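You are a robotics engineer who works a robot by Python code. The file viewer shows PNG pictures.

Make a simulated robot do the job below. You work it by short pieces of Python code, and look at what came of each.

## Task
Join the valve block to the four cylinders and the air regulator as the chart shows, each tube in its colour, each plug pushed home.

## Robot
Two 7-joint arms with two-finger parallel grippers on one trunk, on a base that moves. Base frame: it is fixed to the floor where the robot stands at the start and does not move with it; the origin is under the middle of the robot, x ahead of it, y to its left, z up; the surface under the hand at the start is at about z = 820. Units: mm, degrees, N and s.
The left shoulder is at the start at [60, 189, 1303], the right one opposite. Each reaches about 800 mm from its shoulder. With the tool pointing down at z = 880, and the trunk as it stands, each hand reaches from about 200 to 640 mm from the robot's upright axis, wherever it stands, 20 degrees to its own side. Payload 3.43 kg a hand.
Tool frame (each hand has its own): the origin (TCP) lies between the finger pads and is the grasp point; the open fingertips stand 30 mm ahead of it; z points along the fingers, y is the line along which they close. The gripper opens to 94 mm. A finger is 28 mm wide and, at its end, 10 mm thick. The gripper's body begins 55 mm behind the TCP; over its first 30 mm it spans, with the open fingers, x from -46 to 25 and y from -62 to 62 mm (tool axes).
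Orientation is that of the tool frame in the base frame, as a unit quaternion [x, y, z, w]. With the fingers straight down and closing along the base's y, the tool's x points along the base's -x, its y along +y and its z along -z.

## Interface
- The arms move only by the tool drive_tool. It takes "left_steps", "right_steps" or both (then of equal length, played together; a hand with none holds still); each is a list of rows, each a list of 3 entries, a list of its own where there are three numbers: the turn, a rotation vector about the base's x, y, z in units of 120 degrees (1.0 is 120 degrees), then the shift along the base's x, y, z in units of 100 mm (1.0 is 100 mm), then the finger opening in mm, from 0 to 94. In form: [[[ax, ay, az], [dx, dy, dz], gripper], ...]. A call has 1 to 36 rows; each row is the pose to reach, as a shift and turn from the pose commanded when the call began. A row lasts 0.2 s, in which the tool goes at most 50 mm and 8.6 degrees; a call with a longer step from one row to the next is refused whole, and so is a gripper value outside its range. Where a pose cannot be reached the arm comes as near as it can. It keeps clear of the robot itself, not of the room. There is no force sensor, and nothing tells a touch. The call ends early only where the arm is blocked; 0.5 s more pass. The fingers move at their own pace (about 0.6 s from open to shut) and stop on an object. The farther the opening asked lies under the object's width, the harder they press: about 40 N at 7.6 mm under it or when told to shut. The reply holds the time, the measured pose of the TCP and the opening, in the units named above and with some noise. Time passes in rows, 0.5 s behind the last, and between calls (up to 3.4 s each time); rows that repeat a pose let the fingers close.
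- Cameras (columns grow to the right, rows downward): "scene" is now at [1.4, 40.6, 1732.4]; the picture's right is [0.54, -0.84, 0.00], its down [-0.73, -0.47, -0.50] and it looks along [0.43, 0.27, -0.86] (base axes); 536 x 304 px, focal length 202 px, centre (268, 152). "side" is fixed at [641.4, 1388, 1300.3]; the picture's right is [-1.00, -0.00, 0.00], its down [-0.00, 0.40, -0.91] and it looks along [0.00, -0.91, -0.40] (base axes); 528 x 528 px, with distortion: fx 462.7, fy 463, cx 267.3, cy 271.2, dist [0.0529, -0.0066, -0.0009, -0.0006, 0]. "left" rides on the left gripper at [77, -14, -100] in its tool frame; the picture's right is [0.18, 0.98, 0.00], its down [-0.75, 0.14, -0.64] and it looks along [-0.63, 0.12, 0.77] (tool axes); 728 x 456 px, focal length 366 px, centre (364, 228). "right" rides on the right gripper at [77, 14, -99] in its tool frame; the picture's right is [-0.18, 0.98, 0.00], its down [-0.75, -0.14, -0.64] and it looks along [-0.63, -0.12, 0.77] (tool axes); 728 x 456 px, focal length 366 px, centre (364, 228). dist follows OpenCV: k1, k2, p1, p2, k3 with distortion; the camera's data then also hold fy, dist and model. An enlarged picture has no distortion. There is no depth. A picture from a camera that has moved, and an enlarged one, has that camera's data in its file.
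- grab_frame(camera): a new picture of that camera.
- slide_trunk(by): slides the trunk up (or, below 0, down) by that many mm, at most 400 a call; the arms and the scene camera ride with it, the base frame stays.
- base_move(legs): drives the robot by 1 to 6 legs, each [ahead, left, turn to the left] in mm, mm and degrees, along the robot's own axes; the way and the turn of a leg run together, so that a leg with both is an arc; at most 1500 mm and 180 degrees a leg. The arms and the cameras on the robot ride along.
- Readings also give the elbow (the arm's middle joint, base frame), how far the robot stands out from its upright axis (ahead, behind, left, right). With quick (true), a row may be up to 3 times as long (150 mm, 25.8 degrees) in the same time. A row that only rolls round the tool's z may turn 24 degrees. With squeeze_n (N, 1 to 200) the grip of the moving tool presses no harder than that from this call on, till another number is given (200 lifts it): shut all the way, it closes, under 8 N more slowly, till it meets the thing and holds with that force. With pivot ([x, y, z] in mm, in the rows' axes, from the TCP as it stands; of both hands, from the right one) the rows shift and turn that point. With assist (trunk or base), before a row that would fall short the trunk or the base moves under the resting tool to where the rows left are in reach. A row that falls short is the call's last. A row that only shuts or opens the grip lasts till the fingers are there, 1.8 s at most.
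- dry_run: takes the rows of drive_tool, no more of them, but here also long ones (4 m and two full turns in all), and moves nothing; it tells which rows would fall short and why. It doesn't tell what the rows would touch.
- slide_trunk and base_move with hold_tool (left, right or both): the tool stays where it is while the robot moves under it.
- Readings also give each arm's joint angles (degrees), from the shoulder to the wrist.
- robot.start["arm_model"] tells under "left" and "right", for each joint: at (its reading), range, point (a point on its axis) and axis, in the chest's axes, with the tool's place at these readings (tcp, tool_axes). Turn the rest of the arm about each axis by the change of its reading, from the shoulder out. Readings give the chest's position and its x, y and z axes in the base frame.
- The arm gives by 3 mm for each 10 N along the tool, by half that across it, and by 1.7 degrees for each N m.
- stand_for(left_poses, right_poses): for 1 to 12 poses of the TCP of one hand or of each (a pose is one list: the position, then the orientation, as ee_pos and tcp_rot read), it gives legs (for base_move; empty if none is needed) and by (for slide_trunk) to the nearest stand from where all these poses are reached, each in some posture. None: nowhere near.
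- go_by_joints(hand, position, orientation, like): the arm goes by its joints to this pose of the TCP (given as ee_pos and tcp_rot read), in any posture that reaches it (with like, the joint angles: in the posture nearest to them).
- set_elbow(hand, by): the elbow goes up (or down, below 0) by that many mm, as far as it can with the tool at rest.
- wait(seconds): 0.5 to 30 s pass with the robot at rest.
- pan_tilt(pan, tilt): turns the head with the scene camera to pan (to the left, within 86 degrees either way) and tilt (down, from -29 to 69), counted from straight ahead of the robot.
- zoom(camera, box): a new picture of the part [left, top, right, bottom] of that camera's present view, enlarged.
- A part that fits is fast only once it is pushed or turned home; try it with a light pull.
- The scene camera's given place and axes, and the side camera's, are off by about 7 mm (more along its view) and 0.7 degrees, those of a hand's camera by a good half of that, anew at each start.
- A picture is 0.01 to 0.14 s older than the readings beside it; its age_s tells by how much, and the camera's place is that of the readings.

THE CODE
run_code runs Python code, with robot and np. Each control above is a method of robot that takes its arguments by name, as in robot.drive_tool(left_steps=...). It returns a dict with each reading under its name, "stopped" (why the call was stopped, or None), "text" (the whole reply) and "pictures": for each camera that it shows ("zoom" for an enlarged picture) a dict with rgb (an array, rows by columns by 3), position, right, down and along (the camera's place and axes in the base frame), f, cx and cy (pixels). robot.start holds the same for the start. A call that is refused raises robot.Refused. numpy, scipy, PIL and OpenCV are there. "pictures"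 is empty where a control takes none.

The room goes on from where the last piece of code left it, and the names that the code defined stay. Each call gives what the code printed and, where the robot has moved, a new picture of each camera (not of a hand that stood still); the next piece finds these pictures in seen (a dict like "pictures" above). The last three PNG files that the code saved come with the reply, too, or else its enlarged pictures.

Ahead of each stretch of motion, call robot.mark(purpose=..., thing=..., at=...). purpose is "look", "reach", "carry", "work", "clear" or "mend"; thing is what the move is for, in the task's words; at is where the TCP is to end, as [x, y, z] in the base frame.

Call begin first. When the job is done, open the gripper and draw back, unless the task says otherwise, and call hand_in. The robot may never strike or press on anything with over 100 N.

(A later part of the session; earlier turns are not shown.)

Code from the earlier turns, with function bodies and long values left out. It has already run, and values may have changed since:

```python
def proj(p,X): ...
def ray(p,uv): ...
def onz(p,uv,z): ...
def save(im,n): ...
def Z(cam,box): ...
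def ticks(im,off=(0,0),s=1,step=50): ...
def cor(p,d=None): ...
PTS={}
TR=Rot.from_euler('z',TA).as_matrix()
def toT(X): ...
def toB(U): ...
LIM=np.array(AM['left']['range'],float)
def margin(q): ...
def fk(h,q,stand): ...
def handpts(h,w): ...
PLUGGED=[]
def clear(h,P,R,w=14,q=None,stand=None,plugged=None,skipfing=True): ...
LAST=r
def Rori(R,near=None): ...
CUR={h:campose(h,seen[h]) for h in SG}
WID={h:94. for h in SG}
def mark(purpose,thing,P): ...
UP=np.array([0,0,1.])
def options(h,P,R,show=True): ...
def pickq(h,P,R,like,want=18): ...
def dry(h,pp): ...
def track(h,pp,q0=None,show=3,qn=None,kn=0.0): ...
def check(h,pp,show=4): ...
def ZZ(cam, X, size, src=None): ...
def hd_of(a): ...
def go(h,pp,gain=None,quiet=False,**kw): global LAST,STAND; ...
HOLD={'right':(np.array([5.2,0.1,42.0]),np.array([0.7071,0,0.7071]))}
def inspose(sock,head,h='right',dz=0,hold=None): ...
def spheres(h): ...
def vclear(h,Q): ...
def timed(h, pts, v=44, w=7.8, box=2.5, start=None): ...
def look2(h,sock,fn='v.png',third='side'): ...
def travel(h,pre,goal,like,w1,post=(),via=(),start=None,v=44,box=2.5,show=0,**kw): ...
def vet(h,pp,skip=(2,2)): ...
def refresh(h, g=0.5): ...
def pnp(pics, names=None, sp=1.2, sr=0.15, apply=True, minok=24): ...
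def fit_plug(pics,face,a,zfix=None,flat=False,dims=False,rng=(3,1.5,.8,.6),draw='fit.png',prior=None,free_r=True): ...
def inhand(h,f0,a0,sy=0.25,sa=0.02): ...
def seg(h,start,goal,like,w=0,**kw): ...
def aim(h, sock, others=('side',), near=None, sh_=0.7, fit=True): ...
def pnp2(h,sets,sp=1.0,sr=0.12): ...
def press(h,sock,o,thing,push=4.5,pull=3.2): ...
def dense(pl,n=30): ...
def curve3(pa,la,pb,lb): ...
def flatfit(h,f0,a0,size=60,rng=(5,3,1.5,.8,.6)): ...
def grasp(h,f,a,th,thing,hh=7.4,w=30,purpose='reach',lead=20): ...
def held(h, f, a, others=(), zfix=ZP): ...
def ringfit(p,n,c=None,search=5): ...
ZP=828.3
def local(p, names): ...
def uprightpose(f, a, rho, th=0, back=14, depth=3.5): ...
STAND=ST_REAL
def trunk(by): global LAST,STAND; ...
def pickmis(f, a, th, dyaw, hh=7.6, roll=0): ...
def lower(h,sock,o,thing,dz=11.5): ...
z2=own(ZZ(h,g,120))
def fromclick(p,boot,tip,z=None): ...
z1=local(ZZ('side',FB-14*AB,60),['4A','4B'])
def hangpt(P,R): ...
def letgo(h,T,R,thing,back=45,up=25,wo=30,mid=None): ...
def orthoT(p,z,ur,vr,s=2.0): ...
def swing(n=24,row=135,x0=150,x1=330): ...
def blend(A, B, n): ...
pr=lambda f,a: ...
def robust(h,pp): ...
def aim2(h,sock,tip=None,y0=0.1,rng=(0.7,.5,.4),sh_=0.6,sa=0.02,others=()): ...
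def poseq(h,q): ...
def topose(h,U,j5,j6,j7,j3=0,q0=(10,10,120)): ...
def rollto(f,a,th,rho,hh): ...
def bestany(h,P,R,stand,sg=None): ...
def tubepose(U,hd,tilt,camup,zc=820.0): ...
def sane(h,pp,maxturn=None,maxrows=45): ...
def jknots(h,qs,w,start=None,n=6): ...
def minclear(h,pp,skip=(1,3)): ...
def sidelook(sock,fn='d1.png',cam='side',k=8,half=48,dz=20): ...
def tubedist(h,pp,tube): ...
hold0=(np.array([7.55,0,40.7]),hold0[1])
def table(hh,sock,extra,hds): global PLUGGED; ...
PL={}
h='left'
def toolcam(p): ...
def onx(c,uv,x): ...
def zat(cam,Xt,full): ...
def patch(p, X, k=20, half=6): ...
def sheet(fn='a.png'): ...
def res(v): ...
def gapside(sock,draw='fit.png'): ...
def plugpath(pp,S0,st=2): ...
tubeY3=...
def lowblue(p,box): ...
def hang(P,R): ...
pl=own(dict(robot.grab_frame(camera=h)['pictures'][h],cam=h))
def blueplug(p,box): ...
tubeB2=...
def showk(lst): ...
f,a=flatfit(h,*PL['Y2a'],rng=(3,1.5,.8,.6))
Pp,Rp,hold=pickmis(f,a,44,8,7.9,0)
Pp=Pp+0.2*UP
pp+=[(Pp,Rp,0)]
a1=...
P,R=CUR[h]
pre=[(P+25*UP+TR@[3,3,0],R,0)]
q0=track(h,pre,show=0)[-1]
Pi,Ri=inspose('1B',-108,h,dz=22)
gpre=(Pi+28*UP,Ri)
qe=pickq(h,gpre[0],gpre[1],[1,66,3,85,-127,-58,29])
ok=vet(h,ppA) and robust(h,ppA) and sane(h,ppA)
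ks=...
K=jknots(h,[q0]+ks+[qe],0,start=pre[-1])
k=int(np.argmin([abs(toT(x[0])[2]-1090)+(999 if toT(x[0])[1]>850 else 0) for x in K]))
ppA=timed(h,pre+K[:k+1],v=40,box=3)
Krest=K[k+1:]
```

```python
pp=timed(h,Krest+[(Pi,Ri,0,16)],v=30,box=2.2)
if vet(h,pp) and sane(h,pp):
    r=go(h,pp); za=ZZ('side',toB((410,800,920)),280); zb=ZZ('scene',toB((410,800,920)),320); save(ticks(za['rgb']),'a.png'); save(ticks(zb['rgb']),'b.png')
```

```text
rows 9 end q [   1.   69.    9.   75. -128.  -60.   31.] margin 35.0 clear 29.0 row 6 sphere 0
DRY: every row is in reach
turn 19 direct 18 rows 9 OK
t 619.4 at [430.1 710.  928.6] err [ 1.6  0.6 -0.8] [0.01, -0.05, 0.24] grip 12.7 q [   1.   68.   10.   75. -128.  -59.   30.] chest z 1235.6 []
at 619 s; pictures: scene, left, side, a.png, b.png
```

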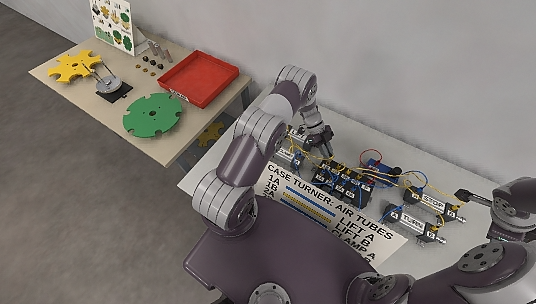

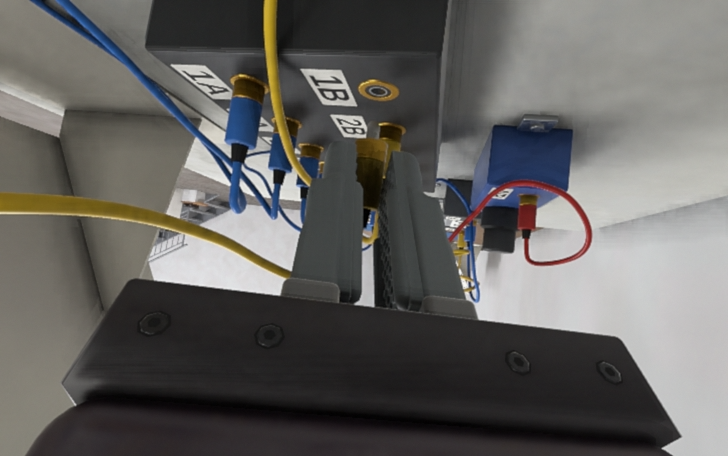

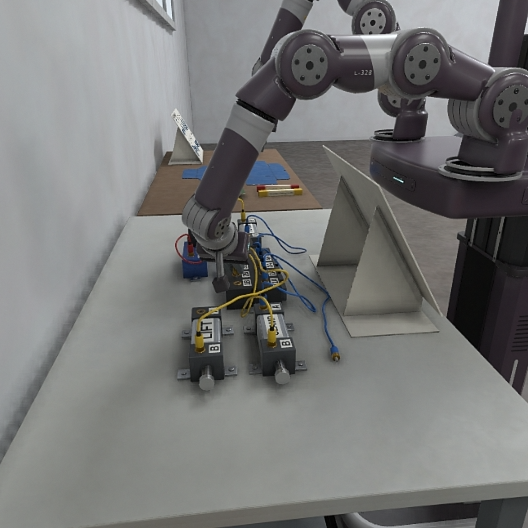

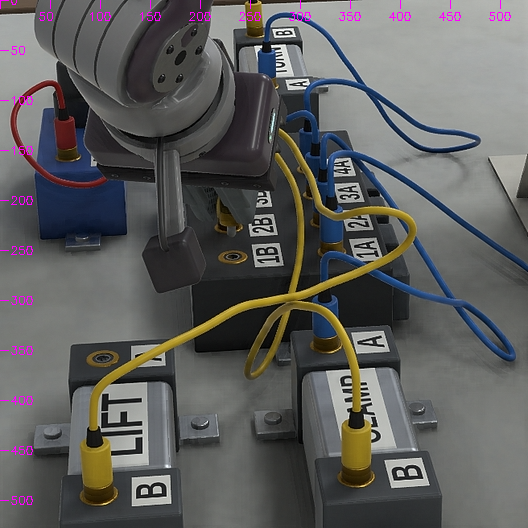

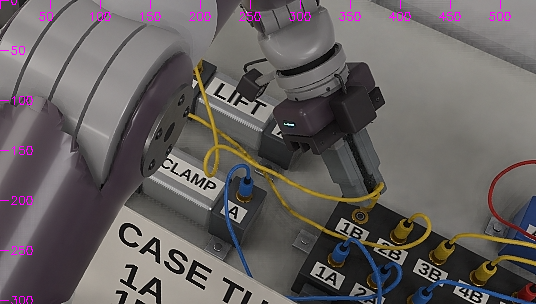

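```python
p=refresh(h); o,a_,o0=aim(h,'1B',others=(),sh_=0.6,near=[]); sidelook('1B',k=5,half=90,dz=14)
```

```text
settled [ 1.6 -0.5 -0.7]
pnp ['1B'] shift [-1.1, -0.49, 1.74] turn [-0.02, 0.02, -0.01] res 0.2 scales [np.float64(1.005)]
pnp [('1B', 1.005)] shift [-1.11, -0.46, 1.79] turn [-0.01, 0.02, -0.01] res 0.1
prior [-0.18, -0.13, 23.35] axis [0.0, -0.0, -1.0]
fit   [-0.4, -0.32, 23.61] axis [-0.004, -0.01, -1.0] [np.float64(-0.04)] (18, 0.67) in tool [8.31, -0.16, 43.22] [0.711, -0.001, 0.703]
marks [[459.0, 628.0], [453.0, 477.0], [449.0, 350.0], [443.0, 170.0], [436.0, -12.0]] per mm u [-13.9   0.8] v [0.8 5.9]
at 619 s; pictures: fit.png, d1.png
```

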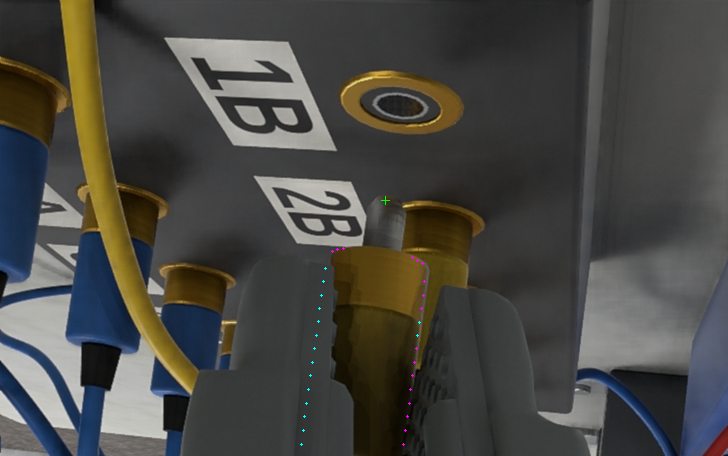

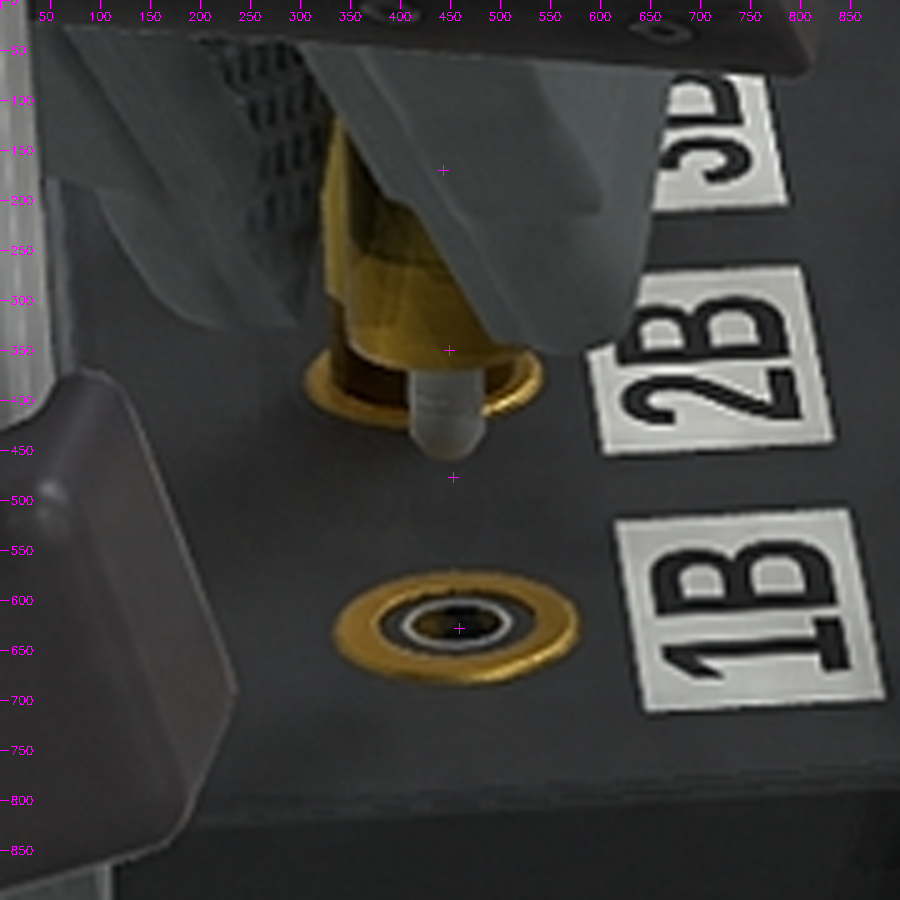

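```python
o=TR@np.array([-0.05,0.1,23.55])
T,Rr,okp=press(h,'1B',o,'yellow tube plug',push=6,pull=2.3); zh,zsd=look2(h,'1B')
```

```text
t 621.2 at [429.1 709.5 900.8] err [1.1 0.3 4.8] [-0.81, 0.18, 0.05] grip 12.7 q [   2.   72.   10.   71. -127.  -60.   29.] chest z 1235.3 []
pressed: hand is [ 1.1  0.3 -1.2] from the seat
t 621.7 at [429.1 709.5 909.1] err [ 0.7 -0.  -2.9] [-0.11, 0.04, 0.12] grip 12.7 q [   1.   71.   10.   72. -127.  -59.   29.] chest z 1235.7 []
at 622 s; pictures: scene, left, side, v.png
```

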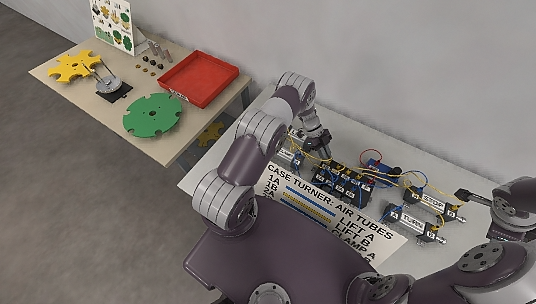

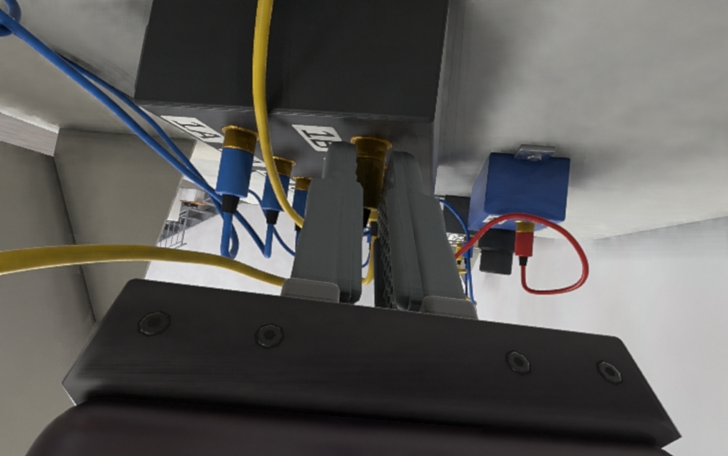

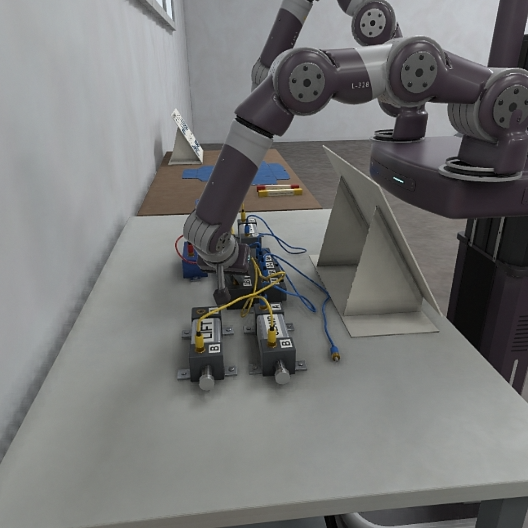

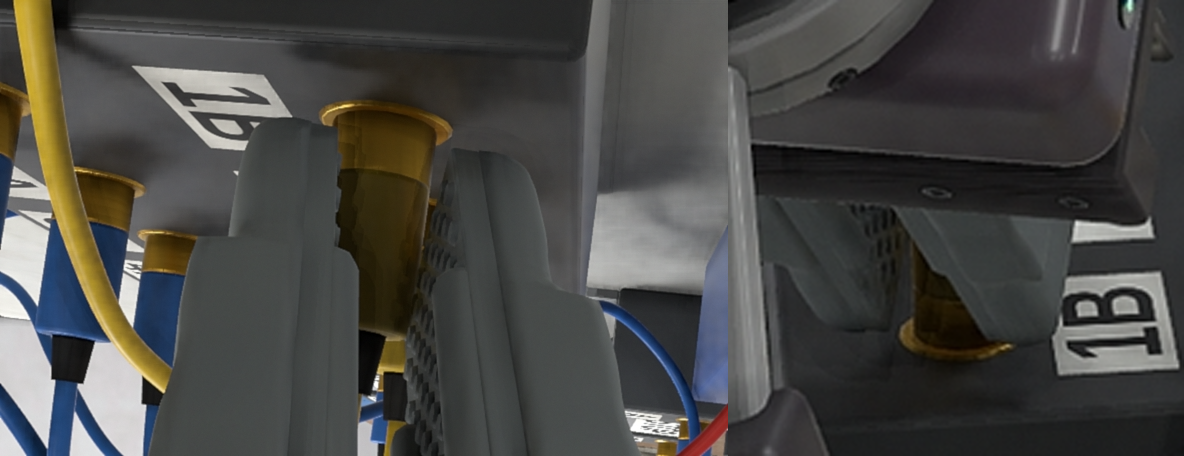

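```python
print(h, toT(CUR[h][0]) if isinstance(CUR[h],tuple) else CUR[h], WID)
print(PLUGGED)
```

```text
left [429.1 709.5 909.1] {'left': 0, 'right': 28}
['AIR', 'P', '4A', 'TURNA', '3A', 'STOPA', '2A', 'CLAMPA', 'TURNB', '4B', 'STOPB', '3B', 'CLAMPB', '2B', 'LIFTB', '1A']
at 622 s; pictures: none, as the robot has not moved
```

```python
ps=robot.grab_frame(camera='scene')['pictures']['scene']; 
z1=ZZ('side',toB(400,780,920),420); z2=ZZ('scene',toB(400,780,900),420); pl=robot.grab_frame(camera='left')['pictures']['left']
save(z1['rgb'],'a.png'); save(z2['rgb'],'b.png'); save(pl['rgb'],'c.png')
print(toT(T),Rr.round(2), toT(T-38*Rr[:,2]+38*UP))
print((Rr.T@TR).round(2))
```

```text
Traceback (most recent call last):
  File "code360", line 2, in <module>
    z1=ZZ('side',toB(400,780,920),420); z2=ZZ('scene',toB(400,780,900),420); pl=robot.grab_frame(camera='left')['pictures']['left']
                 ~~~^^^^^^^^^^^^^
TypeError: toB() takes 1 positional argument but 3 were given
at 622 s; pictures: none, as the robot has not moved
```

```python
z1=ZZ('side',toB([400,780,920]),420); z2=ZZ('scene',toB([400,780,900]),420); pl=robot.grab_frame(camera='left')['pictures']['left']
save(z1['rgb'],'a.png'); save(z2['rgb'],'b.png'); save(pl['rgb'],'c.png')
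print(toT(T),Rr.round(2), toT(T-38*Rr[:,2]+38*UP))
print((Rr.T@TR).round(2))
```

```text
[429.1 709.5 906.8] [[ 0.1  1.  -0.1]
 [ 0.7 -0.2 -0.7]
 [-0.7  0.  -0.7]] [437.4 735.5 971.3]
[[ 0.2  0.7 -0.7]
 [ 0.9 -0.3  0. ]
 [-0.2 -0.7 -0.7]]
at 622 s; pictures: a.png, b.png, c.png
```

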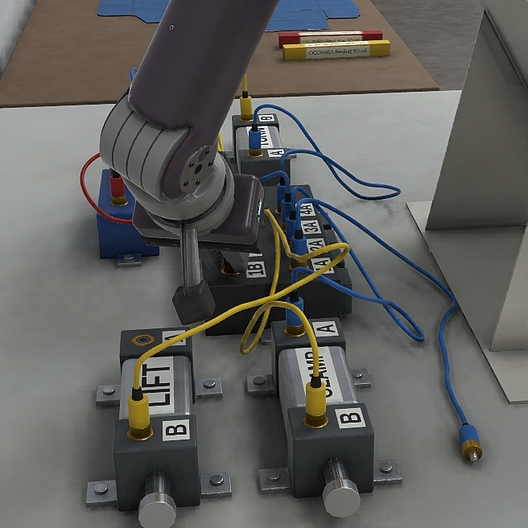

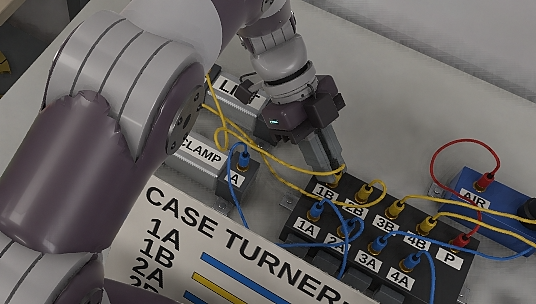

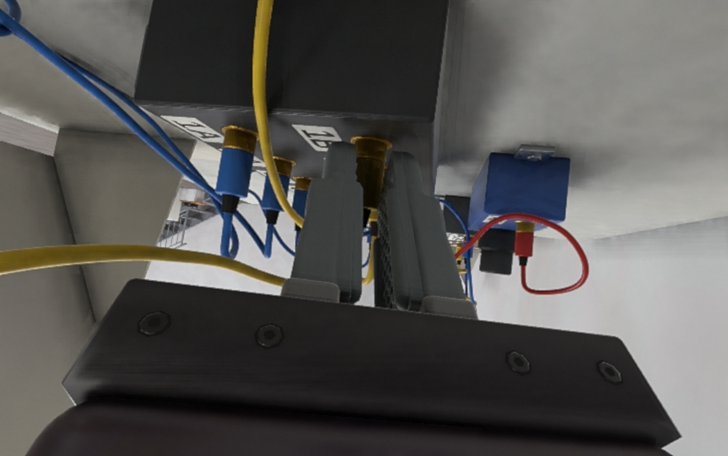

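```python
PLUGGED.append('1B')
r=letgo(h,T,Rr,'yellow tube plug in 1B',back=34,up=42,wo=22)
print(toT(CUR[h][0]), r['text'][-600:])
z1=ZZ('side',toB([400,780,920]),420); save(z1['rgb'],'a.png')
```

```text
DRY: every row is in reach
t 623.8 at [436.8 732.8 972. ] err [ 0.9  0.1 -1.1] [0.11, -0.09, -0.21] grip 21.3 q [   4.   62.    9.   77. -132.  -63.   33.] chest z 1236.1 []
[436.8 732.8 972. ]  32.7]
left_elbow: [575.8, 645.2, 1327.5]
right_ee_pos: [673.3, 19.0, 1102.7]
right_tcp_rot: [0.683, 0.672, -0.133, 0.255]
right_gripper_width: 27.6
right_joint angles: [21.9, 28.5, -2.6, 128.3, 101.9, -28.5, -32.4]
right_elbow: [493.3, 169.3, 1504.4]
left joints allow a turn about the tool's z of: [210.0, -140.0]
trunk travel left (down, up): [-808.0, 182.0]
robot x, y, heading: [239.9, 394.0, 6.9]
stands out: [592.0, 257.0, 282.0, 451.0]
chest position: [244.0, 390.5, 1236.1]
chest axes: [[0.993, 0.1182, -0.0021], [-0.1182, 0.993, 0.0004], [0.0021, -0.0002, 1.0]]
head pan, tilt: [32.6, 59.6]
at 624 s; pictures: scene, left, side, a.png
```

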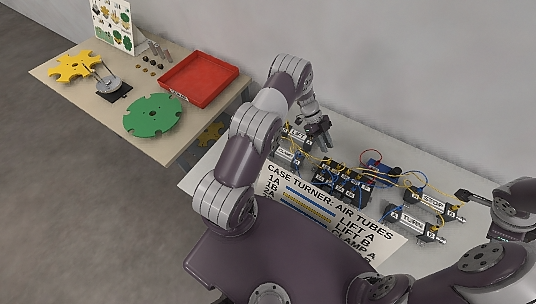

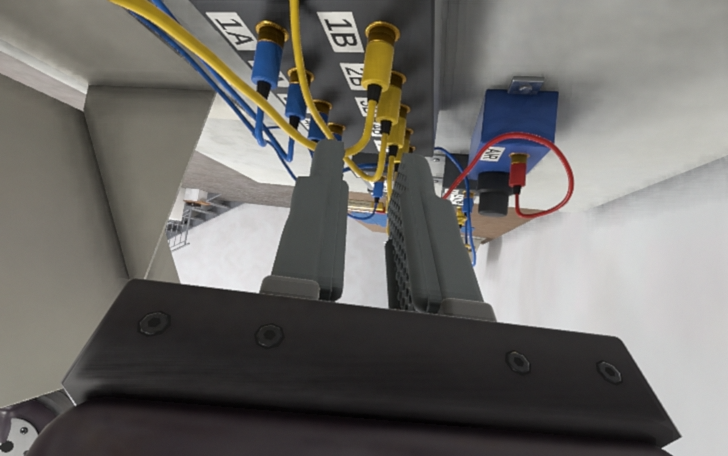

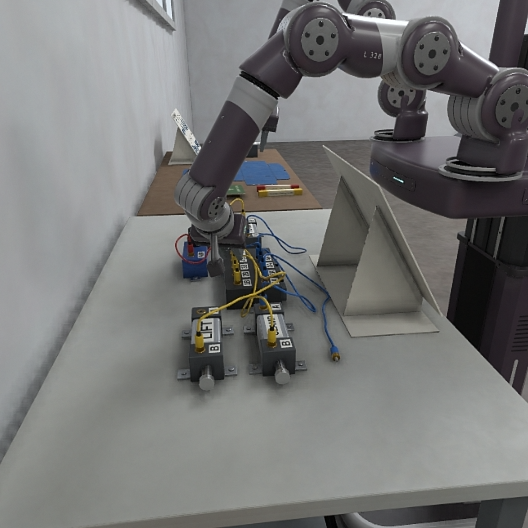

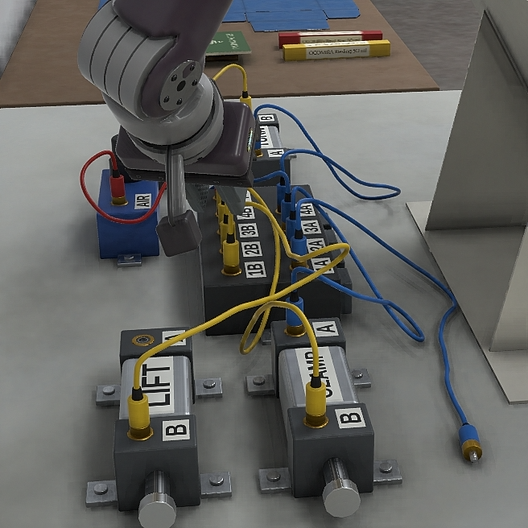

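```python
zs=Z('side',[310,330,360,380]); save(ticks(zs['rgb']),'a.png')
```

```text
at 624 s; pictures: a.png
```

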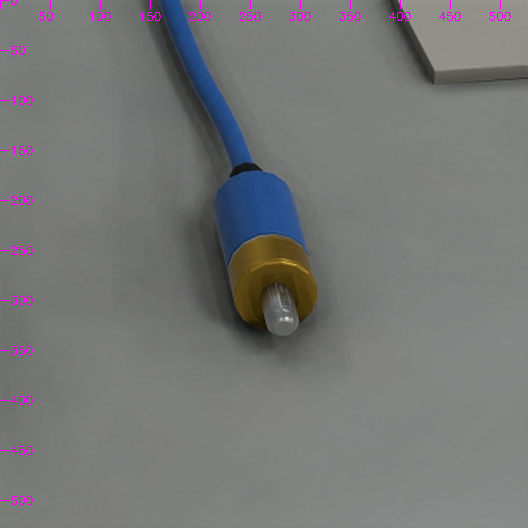

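```python
zq=ZZ('side',PL['B1a'][0]-14*PL['B1a'][1],50)
f,a,b,qq=fit_plug([zq],PL['B1a'][0],PL['B1a'][1],zfix=ZP,flat=True,rng=(5,3,1.5,.8,.6),draw='fit.png'); print(toT(f),hd_of(a),b,qq)
for th in (44,40,36):
  for dy in (0,10,15,20,25):
    Pp,Rp,hold=pickmis(f,a,th,dy,7.9); print(th,dy,clear(h,Pp,Rp,30),tubedist(h,[(Pp,Rp,30)],tubeB2))
print(toT(tubeB2).round())
z1=ZZ('side',toB([300,800,860]),260); save(ticks(z1['rgb']),'a.png')
```

```text
[262.3 925.3 828.3] 83.5698857959926 [np.float64(-0.25)] (40, 0.49)
44 0 {'fing': (11, 'chart'), 'body': (-15, 'chart'), 'cam': (8, 'chart'), 'wrist': (-6, 'chart')} [(20, 'body')]
44 10 {'fing': (20, 'chart'), 'body': (-1, 'chart'), 'cam': (15, 'chart'), 'wrist': (13, 'chart')} [(12, 'body')]
44 15 {'fing': (24, 'chart'), 'body': (2, 'chart'), 'cam': (17, 'chart'), 'wrist': (22, 'chart')} [(8, 'body')]
44 20 {'fing': (26, 'chart'), 'body': (5, 'chart'), 'cam': (20, 'chart'), 'wrist': (30, 'chart')} [(9, 'body')]
44 25 {'fing': (28, 'chart'), 'body': (9, 'chart'), 'cam': (23, 'chart'), 'wrist': (38, 'chart')} [(10, 'body')]
40 0 {'fing': (12, 'chart'), 'body': (-15, 'chart'), 'cam': (14, 'chart'), 'wrist': (-5, 'chart')} [(25, 'body')]
40 10 {'fing': (20, 'chart'), 'body': (-2, 'chart'), 'cam': (15, 'chart'), 'wrist': (13, 'chart')} [(19, 'body')]
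40 15 {'fing': (23, 'chart'), 'body': (1, 'chart'), 'cam': (17, 'chart'), 'wrist': (20, 'chart')} [(16, 'body')]
40 20 {'fing': (26, 'chart'), 'body': (4, 'chart'), 'cam': (20, 'chart'), 'wrist': (28, 'chart')} [(14, 'body')]
40 25 {'fing': (28, 'chart'), 'body': (7, 'chart'), 'cam': (22, 'chart'), 'wrist': (35, 'chart')} [(15, 'body')]
36 0 {'fing': (12, 'chart'), 'body': (-14, 'chart'), 'cam': (23, 'chart'), 'wrist': (-3, 'chart')} [(30, 'body')]
36 10 {'fing': (20, 'chart'), 'body': (-2, 'chart'), 'cam': (20, 'chart'), 'wrist': (12, 'chart')} [(25, 'body')]
36 15 {'fing': (23, 'chart'), 'body': (1, 'chart'), 'cam': (19, 'chart'), 'wrist': (19, 'chart')} [(22, 'body')]
36 20 {'fing': (25, 'chart'), 'body': (3, 'chart'), 'cam': (20, 'chart'), 'wrist': (26, 'chart')} [(21, 'body')]
36 25 {'fing': (27, 'chart'), 'body': (5, 'chart'), 'cam': (21, 'chart'), 'wrist': (33, 'chart')} [(22, 'body')]
[[377. 803. 907.]
 [372. 800. 928.]
 [355. 795. 932.]
 [325. 790. 905.]
 [290. 790. 870.]
 [270. 800. 835.]
 [275. 760. 840.]
 [305. 700. 885.]
 [340. 655. 930.]
 [358. 644. 928.]
 [361. 642. 907.]]
at 624 s; pictures: fit.png, a.png
```

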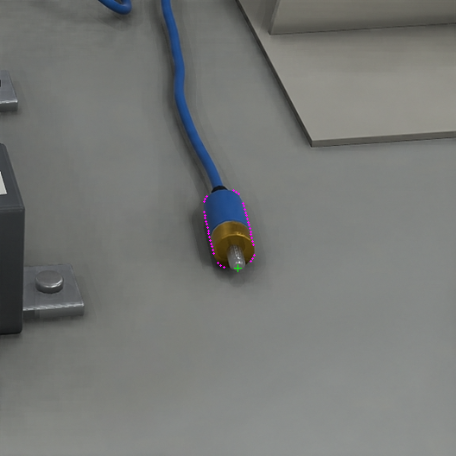

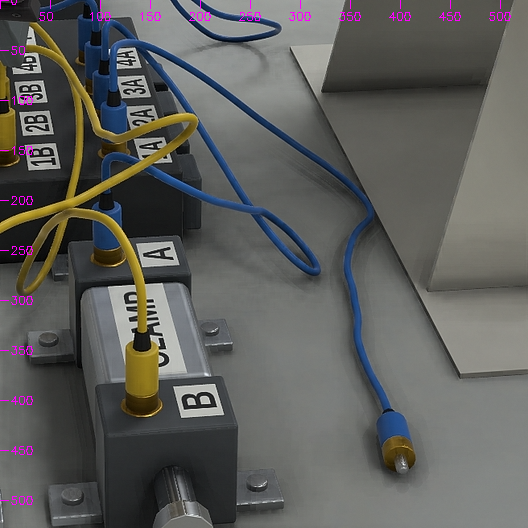

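```python
c=cor(z1)
for nm,px in (('rib toe',(427,291)),('plate corner',(463,374)),('far rib toe',(321,91)),('plate far',(289,46))):
    print(nm,toT(onz(c,px,823.5)).round(1))
z2=ZZ('side',toB([170,800,980]),400); save(ticks(z2['rgb']),'a.png')
o,d=ray(c,(490,0)); v0=toT(onz(c,(427,291),823.5))[1]
oT=toT(o); dT=d@TR; print('rib edge',oT+dT*(v0-oT[1])/dT[1])
for th,dy in ((44,0),(44,10),(44,15)):
    Pp,Rp,hold=pickmis(f,a,th,dy,7.9); hp=handpts(h,30)
    for n,pts in hp.items():
        U=toT(Pp+pts@Rp.T); print(th,dy,n,'u',U[:,0].min().round(),U[:,0].max().round(),'v',U[:,1].min().round(),U[:,1].max().round(),'z',U[:,2].min().round(),U[:,2].max().round(),'nearest',U[U[:,0].argmin()].round())
```

```text
rib toe [208.7 773.4 823.5]
plate corner [212.8 853.6 823.5]
far rib toe [207.9 511.2 823.5]
plate far [213.2 432.5 823.5]
rib edge [187.5 773.4 983.1]
44 0 fing u 223.0 290.0 v 839.0 926.0 z 820.0 903.0 nearest [223. 846. 880.]
44 0 body u 197.0 308.0 v 788.0 877.0 z 861.0 945.0 nearest [197. 807. 910.]
44 0 cam u 219.0 266.0 v 829.0 890.0 z 975.0 1007.0 nearest [ 219.  863. 1000.]
44 0 wrist u 201.0 290.0 v 708.0 844.0 z 903.0 1042.0 nearest [ 201.  741. 1014.]
44 10 fing u 230.0 294.0 v 840.0 924.0 z 820.0 903.0 nearest [230. 903. 862.]
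44 10 body u 210.0 318.0 v 788.0 875.0 z 861.0 945.0 nearest [210. 868. 909.]
44 10 cam u 225.0 271.0 v 828.0 886.0 z 975.0 1007.0 nearest [225. 883. 978.]
44 10 wrist u 225.0 310.0 v 707.0 844.0 z 903.0 1042.0 nearest [225. 813. 931.]
44 15 fing u 230.0 299.0 v 838.0 926.0 z 820.0 903.0 nearest [230. 900. 862.]
44 15 body u 213.0 327.0 v 787.0 880.0 z 861.0 945.0 nearest [213. 864. 909.]
44 15 cam u 227.0 275.0 v 828.0 887.0 z 975.0 1007.0 nearest [227. 880. 978.]
44 15 wrist u 234.0 325.0 v 709.0 845.0 z 903.0 1042.0 nearest [234. 810. 931.]
at 624 s; pictures: a.png
```

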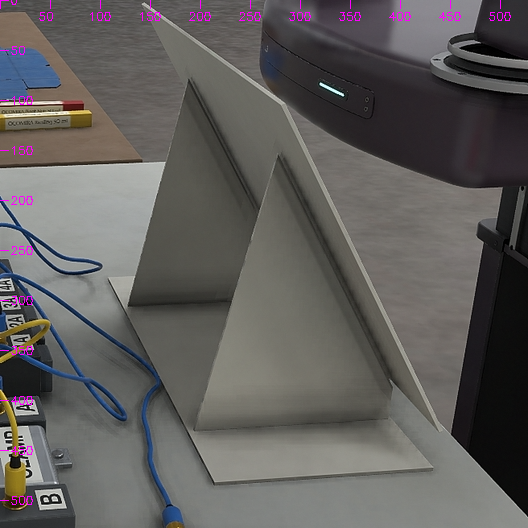

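```python
X0=toB([345,800,940])
za=ZZ('side',X0,260); zb=ZZ('scene',X0,260); pr_=robot.grab_frame(camera='right')['pictures']['right']
save(ticks(za['rgb']),'a.png'); save(ticks(zb['rgb']),'b.png'); save(ticks(pr_['rgb']),'c.png')
for z in (za,zb): print(proj(cor(z),X0))
```

```text
[264.  263.7]
[268.1 152. ]
at 624 s; pictures: a.png, b.png, c.png
```

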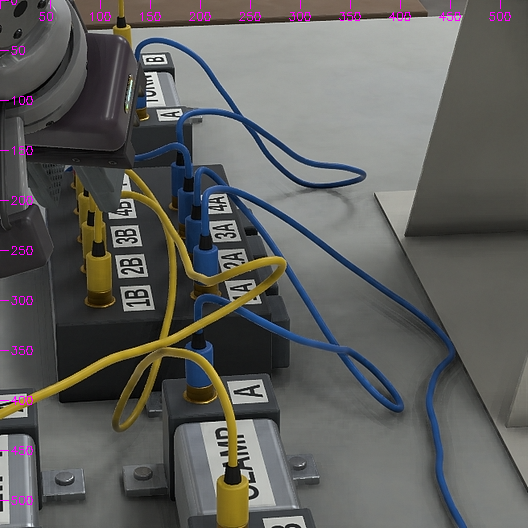

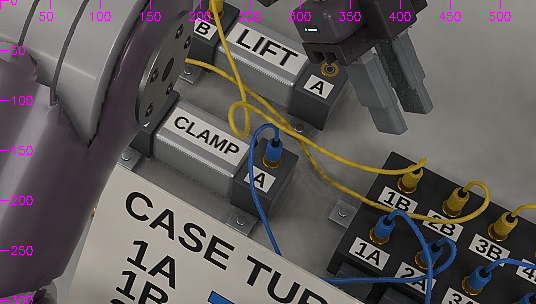

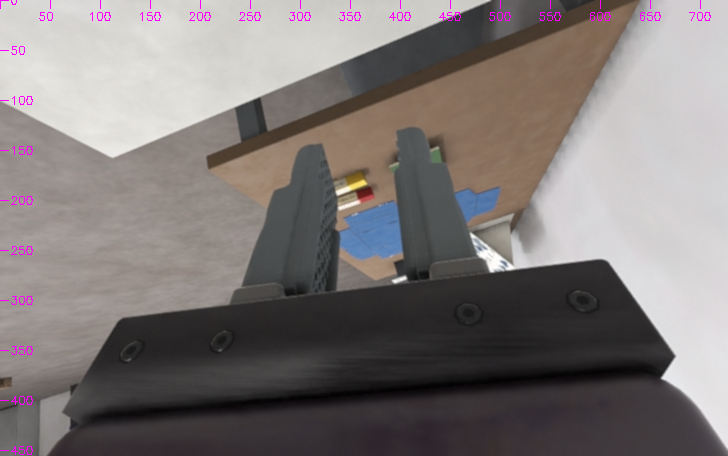

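```python
la=[(165,225),(190,275),(215,277),(245,266),(272,260),(283,268),(265,292),(200,325),(110,357),(10,408)]
lb=[(420,165),(400,171),(360,165),(300,135),(260,112),(238,104),(231,115),(240,135),(247,125),(245,100),(232,50),(217,15)]
curve3(za,la,zb,lb)
```

```text
(165, 225) [([387.0, 716.0, 927.0], np.float64(0.12), np.float64(0.2)), ([400.0, 882.0, 998.0], np.float64(0.96), np.float64(0.1))]
(190, 275) [([380.0, 787.0, 930.0], np.float64(0.36), np.float64(0.0)), ([387.0, 855.0, 961.0], np.float64(0.82), np.float64(0.0))]
(215, 277) [([373.0, 828.0, 947.0], np.float64(0.49), np.float64(0.2)), ([374.0, 841.0, 953.0], np.float64(0.75), np.float64(0.1))]
(245, 266) [([360.0, 842.0, 959.0], np.float64(0.55), np.float64(1.0)), ([358.0, 828.0, 952.0], np.float64(0.69), np.float64(0.2))]
(272, 260) [([347.0, 840.0, 960.0], np.float64(0.58), np.float64(0.6)), ([345.0, 825.0, 953.0], np.float64(0.66), np.float64(0.3))]
(283, 268) [([340.0, 830.0, 951.0], np.float64(0.62), np.float64(0.1))]
(265, 292) [([350.0, 839.0, 944.0], np.float64(0.6), np.float64(0.5)), ([348.0, 829.0, 938.0], np.float64(0.64), np.float64(0.8))]
(200, 325) [([382.0, 843.0, 930.0], np.float64(0.52), np.float64(1.1)), ([381.0, 838.0, 927.0], np.float64(0.72), np.float64(0.6))]
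(110, 357) [([420.0, 743.0, 864.0], np.float64(0.2), np.float64(0.1)), ([426.0, 881.0, 935.0], np.float64(0.89), np.float64(0.5))]
(10, 408) [([475.0, 692.0, 809.0], np.float64(0.03), np.float64(0.3))]
at 624 s; pictures: none, as the robot has not moved
```

```python
tubeY2=np.array([toB(x) for x in [(421.5,686,907),(415,690,935),(387,716,927),(380,787,930),(372,828,947),(358,828,954),(340,830,951),(350,839,944),(382,843,930),(426,881,935),(480,925,935),(497.5,933,907)]])
for dy in (8,12,15):
    Pp,Rp,hold=pickmis(f,a,44,dy,7.9)
    print(dy,[tubedist(h,[(Pp+z*UP,Rp,30) for z in (0,36,70,110)],t) for t in (tubeY2,)],clear(h,Pp+36*UP,Rp,30),clear(h,Pp+90*UP,Rp,30))
    op=options(h,Pp,Rp)
for hd in (-150,-135,-120,-105,-90,60,75,90,105,120):
    Pi_,Ri_=inspose('LIFTA',hd,h,dz=0,hold=hold0); op=options(h,Pi_,Ri_,show=False)
    print(hd,min(clear(h,Pi_,Ri_,24)[k] for k in ('body','cam','wrist')),tubedist(h,[(Pi_,Ri_,24)],tubeY2),[(k,b.round().tolist(),round(margin(b))) for k,b in op.items()])
```

```text
8 [[(28, 'body'), (26, 'body'), (26, 'body'), (43, 'body')]] {'fing': (19, 'chart'), 'body': (-3, 'chart'), 'cam': (20, 'chart'), 'wrist': (10, 'chart')} {'fing': (19, 'chart'), 'body': (-2, 'chart'), 'cam': (32, 'chart'), 'wrist': (19, 'chart')}
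   (1, -1, 1) [-19.  70.  15. 111. -87.  41.  23.] psi 196 m 14 (-3, 'chart')
   (1, -1, -1) [-19.  36.  78.  64. -67.  45.  -3.] psi 178 m 10 (-3, 'chart')
   (-1, 1, 1) [-19.  30.  91.  51. 118. -47. 170.] psi 172 m 2 (-3, 'chart')
   (-1, 1, -1) [ -19.   70.   15.  111.   93.  -41. -157.] psi 196 m 15 (-3, 'chart')
12 [[(26, 'body'), (21, 'body'), (21, 'body'), (41, 'body')]] {'fing': (22, 'chart'), 'body': (0, 'chart'), 'cam': (23, 'chart'), 'wrist': (17, 'chart')} {'fing': (22, 'chart'), 'body': (1, 'chart'), 'cam': (34, 'chart'), 'wrist': (26, 'chart')}
   (1, -1, 1) [-19.  70.  14. 110. -81.  40.  20.] psi 194 m 15 (0, 'chart')
   (1, -1, -1) [-19.  39.  72.  66. -64.  45.  -3.] psi 178 m 10 (0, 'chart')
   (-1, 1, 1) [-19.  31.  91.  48. 122. -49. 168.] psi 170 m 4 (0, 'chart')
   (-1, 1, -1) [ -19.   70.   14.  110.   99.  -40. -160.] psi 194 m 12 (0, 'chart')
15 [[(24, 'body'), (17, 'body'), (18, 'body'), (41, 'body')]] {'fing': (24, 'chart'), 'body': (2, 'chart'), 'cam': (25, 'chart'), 'wrist': (22, 'chart')} {'fing': (24, 'chart'), 'body': (4, 'chart'), 'cam': (36, 'chart'), 'wrist': (31, 'chart')}
   (1, -1, 1) [-18.  79.  -2. 118. -79.  39.  20.] psi 194 m 16 (2, 'chart')
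   (1, -1, -1) [-18.  41.  69.  68. -62.  45.  -3.] psi 178 m 10 (2, 'chart')
   (-1, 1, 1) [-18.  33.  88.  50. 124. -49. 168.] psi 170 m 4 (2, 'chart')
   (-1, 1, -1) [ -18.   79.   -2.  118.  101.  -39. -160.] psi 194 m 12 (2, 'chart')
-150 (55, 'pLIFTB') [(65, 'body')] []
-135 (35, 'pLIFTB') [(43, 'body')] []
-120 (30, 'pLIFTB') [(24, 'body')] []
-105 (16, 'pLIFTB') [(9, 'body')] [((-1, -1, 1), [14.0, 90.0, 5.0, 33.0, -140.0, -81.0, 44.0], 24)]
-90 (12, 'pLIFTB') [(6, 'body')] [((-1, -1, 1), [15.0, 76.0, 14.0, 52.0, -130.0, -65.0, 41.0], 34)]
60 (1, 'p1B') [(10, 'cam')] [((1, -1, 1), [-25.0, 78.0, -7.0, 89.0, -76.0, 47.0, 152.0], 8), ((-1, 1, -1), [-25.0, 59.0, 35.0, 61.0, 109.0, -49.0, -35.0], 55)]
75 (17, 'p2B') [(26, 'body')] [((-1, 1, -1), [-25.0, 70.0, 22.0, 54.0, 124.0, -59.0, -40.0], 40)]
90 (35, 'p1B') [(34, 'body')] [((-1, 1, -1), [-23.0, 84.0, 6.0, 46.0, 136.0, -72.0, -42.0], 28)]
105 (46, 'p1B') [(55, 'body')] []
120 (67, 'p1B') [(76, 'body')] []
at 624 s; pictures: none, as the robot has not moved
```

```python
Pp,Rp,hold=pickmis(f,a,44,12,7.9); print(toT(Pp))
qh=pickq(h,Pp+120*UP,Rp,[-19,75,5,116,-81,40,20]); print(qh.round())
ks=showk([((420,770,1040),-122,-45,33,9),((370,830,1065),-102,-8,28,9),((305,878,1030),-88,22,23,9)])
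q0=np.array(LAST[h+'_joint angles'],float)
(Pg,Rg)=(Pp+110*UP,Rp); qg=pickq(h,Pg,Rg,ks[-1]); print(qg.round())
kn=jknots(h,[q0]+ks+[qg],30); kn[-1]=(Pg,Rg,30)
pp=timed(h,kn+[(Pp+36*UP,Rp,30,26)],v=44)
print(vet(h,pp),robust(h,pp),sane(h,pp)); minclear(h,pp)
for t in (tubeY2,tubeB2,tubeY3): print(tubedist(h,pp,t))
for x in pp: print(toT(x[0]).round(),Rori(x[1]).round(),min(clear(h,x[0],x[1],30).values()))
```

```text
[261.1 891.7 852. ]
[-19.  53.   3. 131. -73.  42.  10.]
[ 420.  770. 1040.] [  4. -37.  90.] [   8.   41.    9.  103. -122.  -45.   33.]
     boot [ 421.  745. 1036.] a [0.06, 0.16, -0.98] margin 35.0 clear 75.0
[ 370.  830. 1065.] [ 18.  -7. 108.] [   3.   22.    9.  129. -102.   -8.   28.]
     boot [ 380.  812. 1051.] a [0.02, 0.59, -0.81] margin 18.0 clear 85.0
[ 305.  878. 1030.] [  9.  21. 109.] [ -7.  28.   9. 136. -88.  22.  23.]
     boot [ 314.  869. 1008.] a [-0.15, 0.89, -0.43] margin 11.0 clear 40.0
[-19.  54.   4. 129. -74.  41.  11.]
rows 21 end q [-19.  74.  -6. 126. -82.  40.  21.] margin 0.0 clear -12.0 row 18 sphere 4
DRY: every row is in reach
[([-82.0, 40.0, 21.0], 0.82, 15), ([-78.0, 41.0, 16.0], 0.79, 19), ([-70.0, 42.0, 6.0], 0.64, 24)]
turn 118 direct 92 rows 21 OK
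True True True
arm room ((25, 'chart'), 20)
[(33, 'fing'), (43, 'fing'), (61, 'fing'), (75, 'fing'), (85, 'fing'), (87, 'fing'), (83, 'fing'), (76, 'fing'), (70, 'fing'), (64, 'fing'), (59, 'fing'), (64, 'fing'), (72, 'fing'), (76, 'fing'), (74, 'fing'), (60, 'body'), (39, 'body'), (25, 'body'), (21, 'body'), (21, 'body'), (21, 'body')]
[(73, 'fing'), (76, 'fing'), (82, 'fing'), (88, 'fing'), (93, 'fing'), (98, 'fing'), (100, 'fing'), (100, 'fing'), (97, 'fing'), (91, 'fing'), (94, 'fing'), (104, 'fing'), (114, 'fing'), (119, 'fing'), (106, 'body'), (88, 'body'), (73, 'body'), (58, 'body'), (44, 'body'), (35, 'body'), (32, 'body')]
[(54, 'cam'), (61, 'cam'), (80, 'fing'), (86, 'fing'), (91, 'fing'), (96, 'fing'), (98, 'fing'), (95, 'fing'), (85, 'fing'), (76, 'fing'), (72, 'fing'), (71, 'fing'), (75, 'fing'), (78, 'fing'), (81, 'fing'), (86, 'fing'), (85, 'body'), (81, 'body'), (78, 'body'), (76, 'body'), (76, 'body')]
[436. 736. 979.] [-13. -43.  73.] (50, 'p1B')
[433. 745. 996.] [ -9. -43.  77.] (69, 'p1B')
[ 428.  758. 1019.] [ -3. -40.  83.] (89, 'pCLAMPA')
[ 421.  769. 1037.] [  3. -37.  89.] (99, 'pCLAMPA')
[ 413.  779. 1050.] [  9. -32.  94.] (107, 'pCLAMPA')
[ 404.  789. 1061.] [ 13. -26.  98.] (114, 'pCLAMPA')
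[ 393.  802. 1067.] [ 16. -20. 102.] (119, 'pCLAMPA')
[ 380.  818. 1067.] [ 18. -12. 105.] (109, 'chart')
[ 366.  833. 1061.] [ 18.  -5. 108.] (94, 'chart')
[ 349.  848. 1051.] [ 16.   2. 110.] (78, 'chart')
[ 332.  861. 1041.] [ 13.   9. 110.] (64, 'chart')
[ 316.  871. 1034.] [ 11.  16. 110.] (51, 'chart')
[ 302.  880. 1026.] [  8.  23. 108.] (41, 'chart')
[ 290.  886. 1015.] [  5.  29. 106.] (35, 'chart')
[ 279.  890. 1000.] [  1.  35. 103.] (26, 'chart')
[270. 891. 981.] [-2. 40. 99.] (16, 'chart')
[264. 892. 958.] [-4. 43. 97.] (5, 'chart')
[261. 892. 933.] [-4. 44. 96.] (0, 'chart')
[261. 892. 909.] [-4. 44. 96.] (0, 'chart')
[261. 892. 894.] [-4. 44. 96.] (0, 'chart')
[261. 892. 888.] [-4. 44. 96.] (0, 'chart')
at 624 s; pictures: scene, side
```

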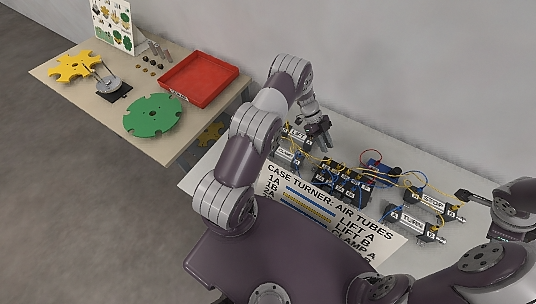

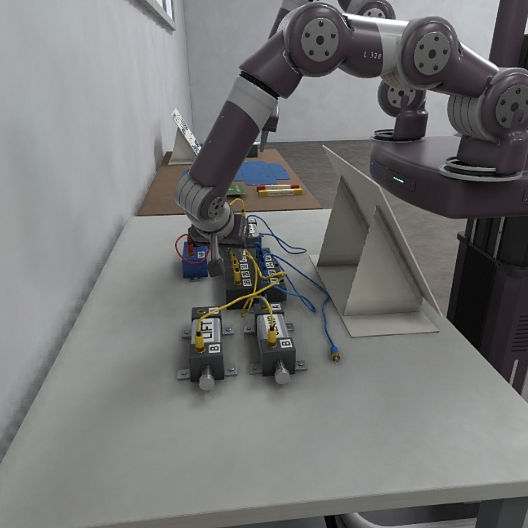

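```python
print(LIM)
qs=track(h,pp,show=1)
for i in (12,14,16,18,20):
    J=fk(h,qs[i],STAND)[2]; print(i,toT(np.array(J)).round().tolist())
print(vclear(h,qs)[14:].round())
```

```text
[[-129.  129.]
 [ -18.  155.]
 [ -26.   95.]
 [   2.  147.]
 [-164.  164.]
 [-115.   55.]
 [-172.  172.]]
1 [   4.   61.    9.   79. -131.  -62.   33.] psi 149 e 0.0 0.0
2 [   6.   55.   10.   85. -129.  -58.   33.] psi 150 e 0.0 0.0
3 [   7.   47.   12.   92. -126.  -52.   33.] psi 151 e 0.0 0.0
4 [   7.   40.   14.   99. -123.  -46.   34.] psi 153 e 0.0 0.0
5 [   7.   33.   15.  106. -119.  -38.   34.] psi 154 e 0.0 0.0
6 [   7.   27.   16.  112. -116.  -31.   34.] psi 155 e 0.0 0.0
7 [   5.   22.   18.  116. -113.  -23.   34.] psi 156 e 0.0 0.0
8 [   4.   18.   19.  121. -112.  -15.   35.] psi 157 e 0.0 0.0
9 [   2.   18.   16.  125. -114.   -6.   40.] psi 160 e 0.0 0.0
10 [   0.   29.   -1.  137. -115.    2.   44.] psi 165 e 0.0 0.0
11 [  -2.   38.  -17.  147. -100.   10.   32.] psi 168 e 4.0 0.5
12 [ -5.  39. -14. 147. -94.  17.  28.] psi 172 e 0.3 0.0
13 [ -8.  41. -12. 147. -89.  24.  25.] psi 175 e 0.0 0.0
14 [-11.  45. -11. 145. -85.  30.  22.] psi 179 e 0.0 0.0
15 [-14.  50. -10. 143. -82.  34.  19.] psi 182 e 0.0 0.0
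16 [-16.  55.  -9. 139. -78.  38.  16.] psi 186 e 0.0 0.0
17 [-18.  61.  -8. 136. -77.  40.  15.] psi 189 e 0.0 0.0
18 [-19.  66.  -7. 132. -78.  40.  16.] psi 192 e 0.0 0.0
19 [-19.  70.  -6. 129. -80.  40.  19.] psi 193 e 0.0 0.0
20 [-19.  73.  -6. 127. -81.  40.  20.] psi 194 e 0.0 0.0
21 [-19.  74.  -6. 126. -82.  40.  21.] psi 194 e 0.0 0.0
12 [[10.0, 837.0, 1236.0], [113.0, 823.0, 1356.0], [218.0, 808.0, 1479.0], [259.0, 802.0, 1396.0], [275.0, 800.0, 1213.0]]
14 [[10.0, 837.0, 1236.0], [127.0, 809.0, 1339.0], [251.0, 779.0, 1440.0], [282.0, 772.0, 1353.0], [275.0, 773.0, 1168.0]]
16 [[10.0, 837.0, 1236.0], [142.0, 795.0, 1313.0], [283.0, 751.0, 1381.0], [303.0, 744.0, 1290.0], [275.0, 753.0, 1108.0]]
18 [[10.0, 837.0, 1236.0], [152.0, 791.0, 1289.0], [302.0, 741.0, 1327.0], [315.0, 737.0, 1236.0], [275.0, 750.0, 1056.0]]
20 [[10.0, 837.0, 1236.0], [155.0, 790.0, 1280.0], [307.0, 739.0, 1306.0], [319.0, 736.0, 1214.0], [275.0, 750.0, 1035.0]]
[[ 57.  49.  49.  78.  18.  61.  45.  47.  55.  37.  53.  95. 139. 187.]
 [ 48.  37.  37.  67.   7.  47.  41.  42.  43.  32.  51.  76. 117. 177.]
 [ 43.  29.  26.  58.  -2.  35.  32.  41.  39.  32.  52.  60.  97. 154.]
 [ 41.  26.  22.  50. -10.  29.  25.  34.  39.  30.  48.  53.  82. 135.]
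 [ 41.  26.  22.  47. -12.  29.  20.  29.  34.  25.  43.  52.  72. 120.]
 [ 40.  26.  22.  45. -12.  29.  16.  25.  30.  22.  40.  53.  68. 111.]
 [ 35.  26.  22.  44. -12.  29.  15.  24.  29.  21.  38.  53.  67. 108.]]
at 624 s; pictures: none, as the robot has not moved
```

```python
ks=showk([((432,775,1035),-120,-42,32,9),((402,838,1048),-101,-4,28,9),((335,884,1012),-88,24,23,9)])
(Pg,Rg)=(Pp+100*UP+TR@[8,0,0],Rp); qg=pickq(h,Pg,Rg,ks[-1]); print(qg.round())
kn=jknots(h,[q0]+ks+[qg],30); kn[-1]=(Pg,Rg,30)
pp=timed(h,kn+[(Pp+36*UP,Rp,30,26)],v=44)
print(vet(h,pp),robust(h,pp),sane(h,pp)); minclear(h,pp)
qs=track(h,pp,show=2)
for t in (tubeY2,tubeB2,tubeY3): print(min(tubedist(h,pp,t)))
```

```text
[ 432.  775. 1035.] [  7. -35.  91.] [   7.   42.    9.  103. -120.  -42.   32.]
     boot [ 434.  751. 1030.] a [0.09, 0.19, -0.98] margin 35.0 clear 75.0
[ 402.  838. 1048.] [ 20.  -3. 108.] [   2.   28.    9.  123. -101.   -4.   28.]
     boot [ 413.  821. 1034.] a [0.03, 0.64, -0.77] margin 24.0 clear 73.0
[ 335.  884. 1012.] [  9.  23. 110.] [ -7.  34.   9. 129. -88.  24.  23.]
     boot [344. 876. 990.] a [-0.16, 0.9, -0.41] margin 18.0 clear 50.0
[-18.  54.   8. 125. -74.  42.  10.]
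rows 21 end q [-19.  75.  -7. 127. -82.  40.  21.] margin 6.0 clear -9.0 row 18 sphere 4
DRY: every row is in reach
[([-82.0, 40.0, 21.0], 0.82, 14), ([-78.0, 41.0, 16.0], 0.78, 19), ([-70.0, 42.0, 6.0], 0.66, 24)]
turn 119 direct 92 rows 21 OK
True True True
arm room ((25, 'chart'), 20)
1 [   4.   61.    9.   79. -131.  -62.   33.] psi 149 e 0.0 0.0
3 [   7.   49.   12.   90. -126.  -53.   33.] psi 151 e 0.0 0.0
5 [   7.   37.   15.  102. -119.  -39.   33.] psi 153 e 0.0 0.0
7 [   5.   28.   17.  110. -113.  -23.   33.] psi 155 e 0.0 0.0
9 [   2.   24.   16.  118. -113.   -7.   39.] psi 158 e 0.0 0.0
11 [  -2.   44.  -19.  141. -101.   10.   32.] psi 166 e 0.0 0.0
13 [ -7.  47. -15. 141. -91.  23.  26.] psi 173 e 0.0 0.0
15 [-12.  53. -12. 139. -83.  34.  19.] psi 180 e 0.0 0.0
17 [-17.  62. -10. 135. -77.  40.  14.] psi 187 e 0.0 0.0
19 [-18.  71.  -8. 129. -80.  40.  18.] psi 193 e 0.0 0.0
21 [-19.  75.  -7. 127. -82.  40.  21.] psi 194 e 0.0 0.0
(19, 'body')
(32, 'body')
(41, 'fing')
at 624 s; pictures: scene, side
```

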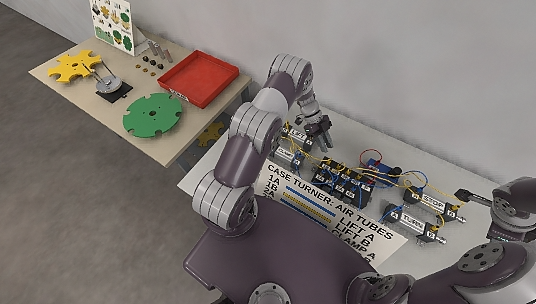

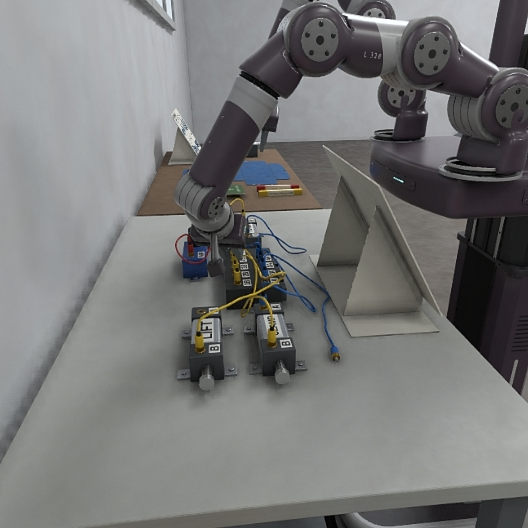

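```python
mark('reach','blue tube plug for LIFT A',Pp); r=go(h,pp)
refresh(h); f0,a0=f,a
f,a=flatfit(h,f0,a0)
z1=ZZ('side',toB([280,850,900]),300); save(z1['rgb'],'a.png')
```

```text
t 628.2 at [260.5 891.7 887.2] err [-0.9  0.  -1.5] [-0.28, 0.21, 0.23] grip 30.1 q [-18.  69.   5. 120. -81.  40.  20.] chest z 1234.7 []
settled [-1.   0.  -0.8]
plug [263.  924.  828.3] 83.6 [np.float64(-0.14)] (39, 0.62)
at 628 s; pictures: scene, left, side, fit.png, a.png
```

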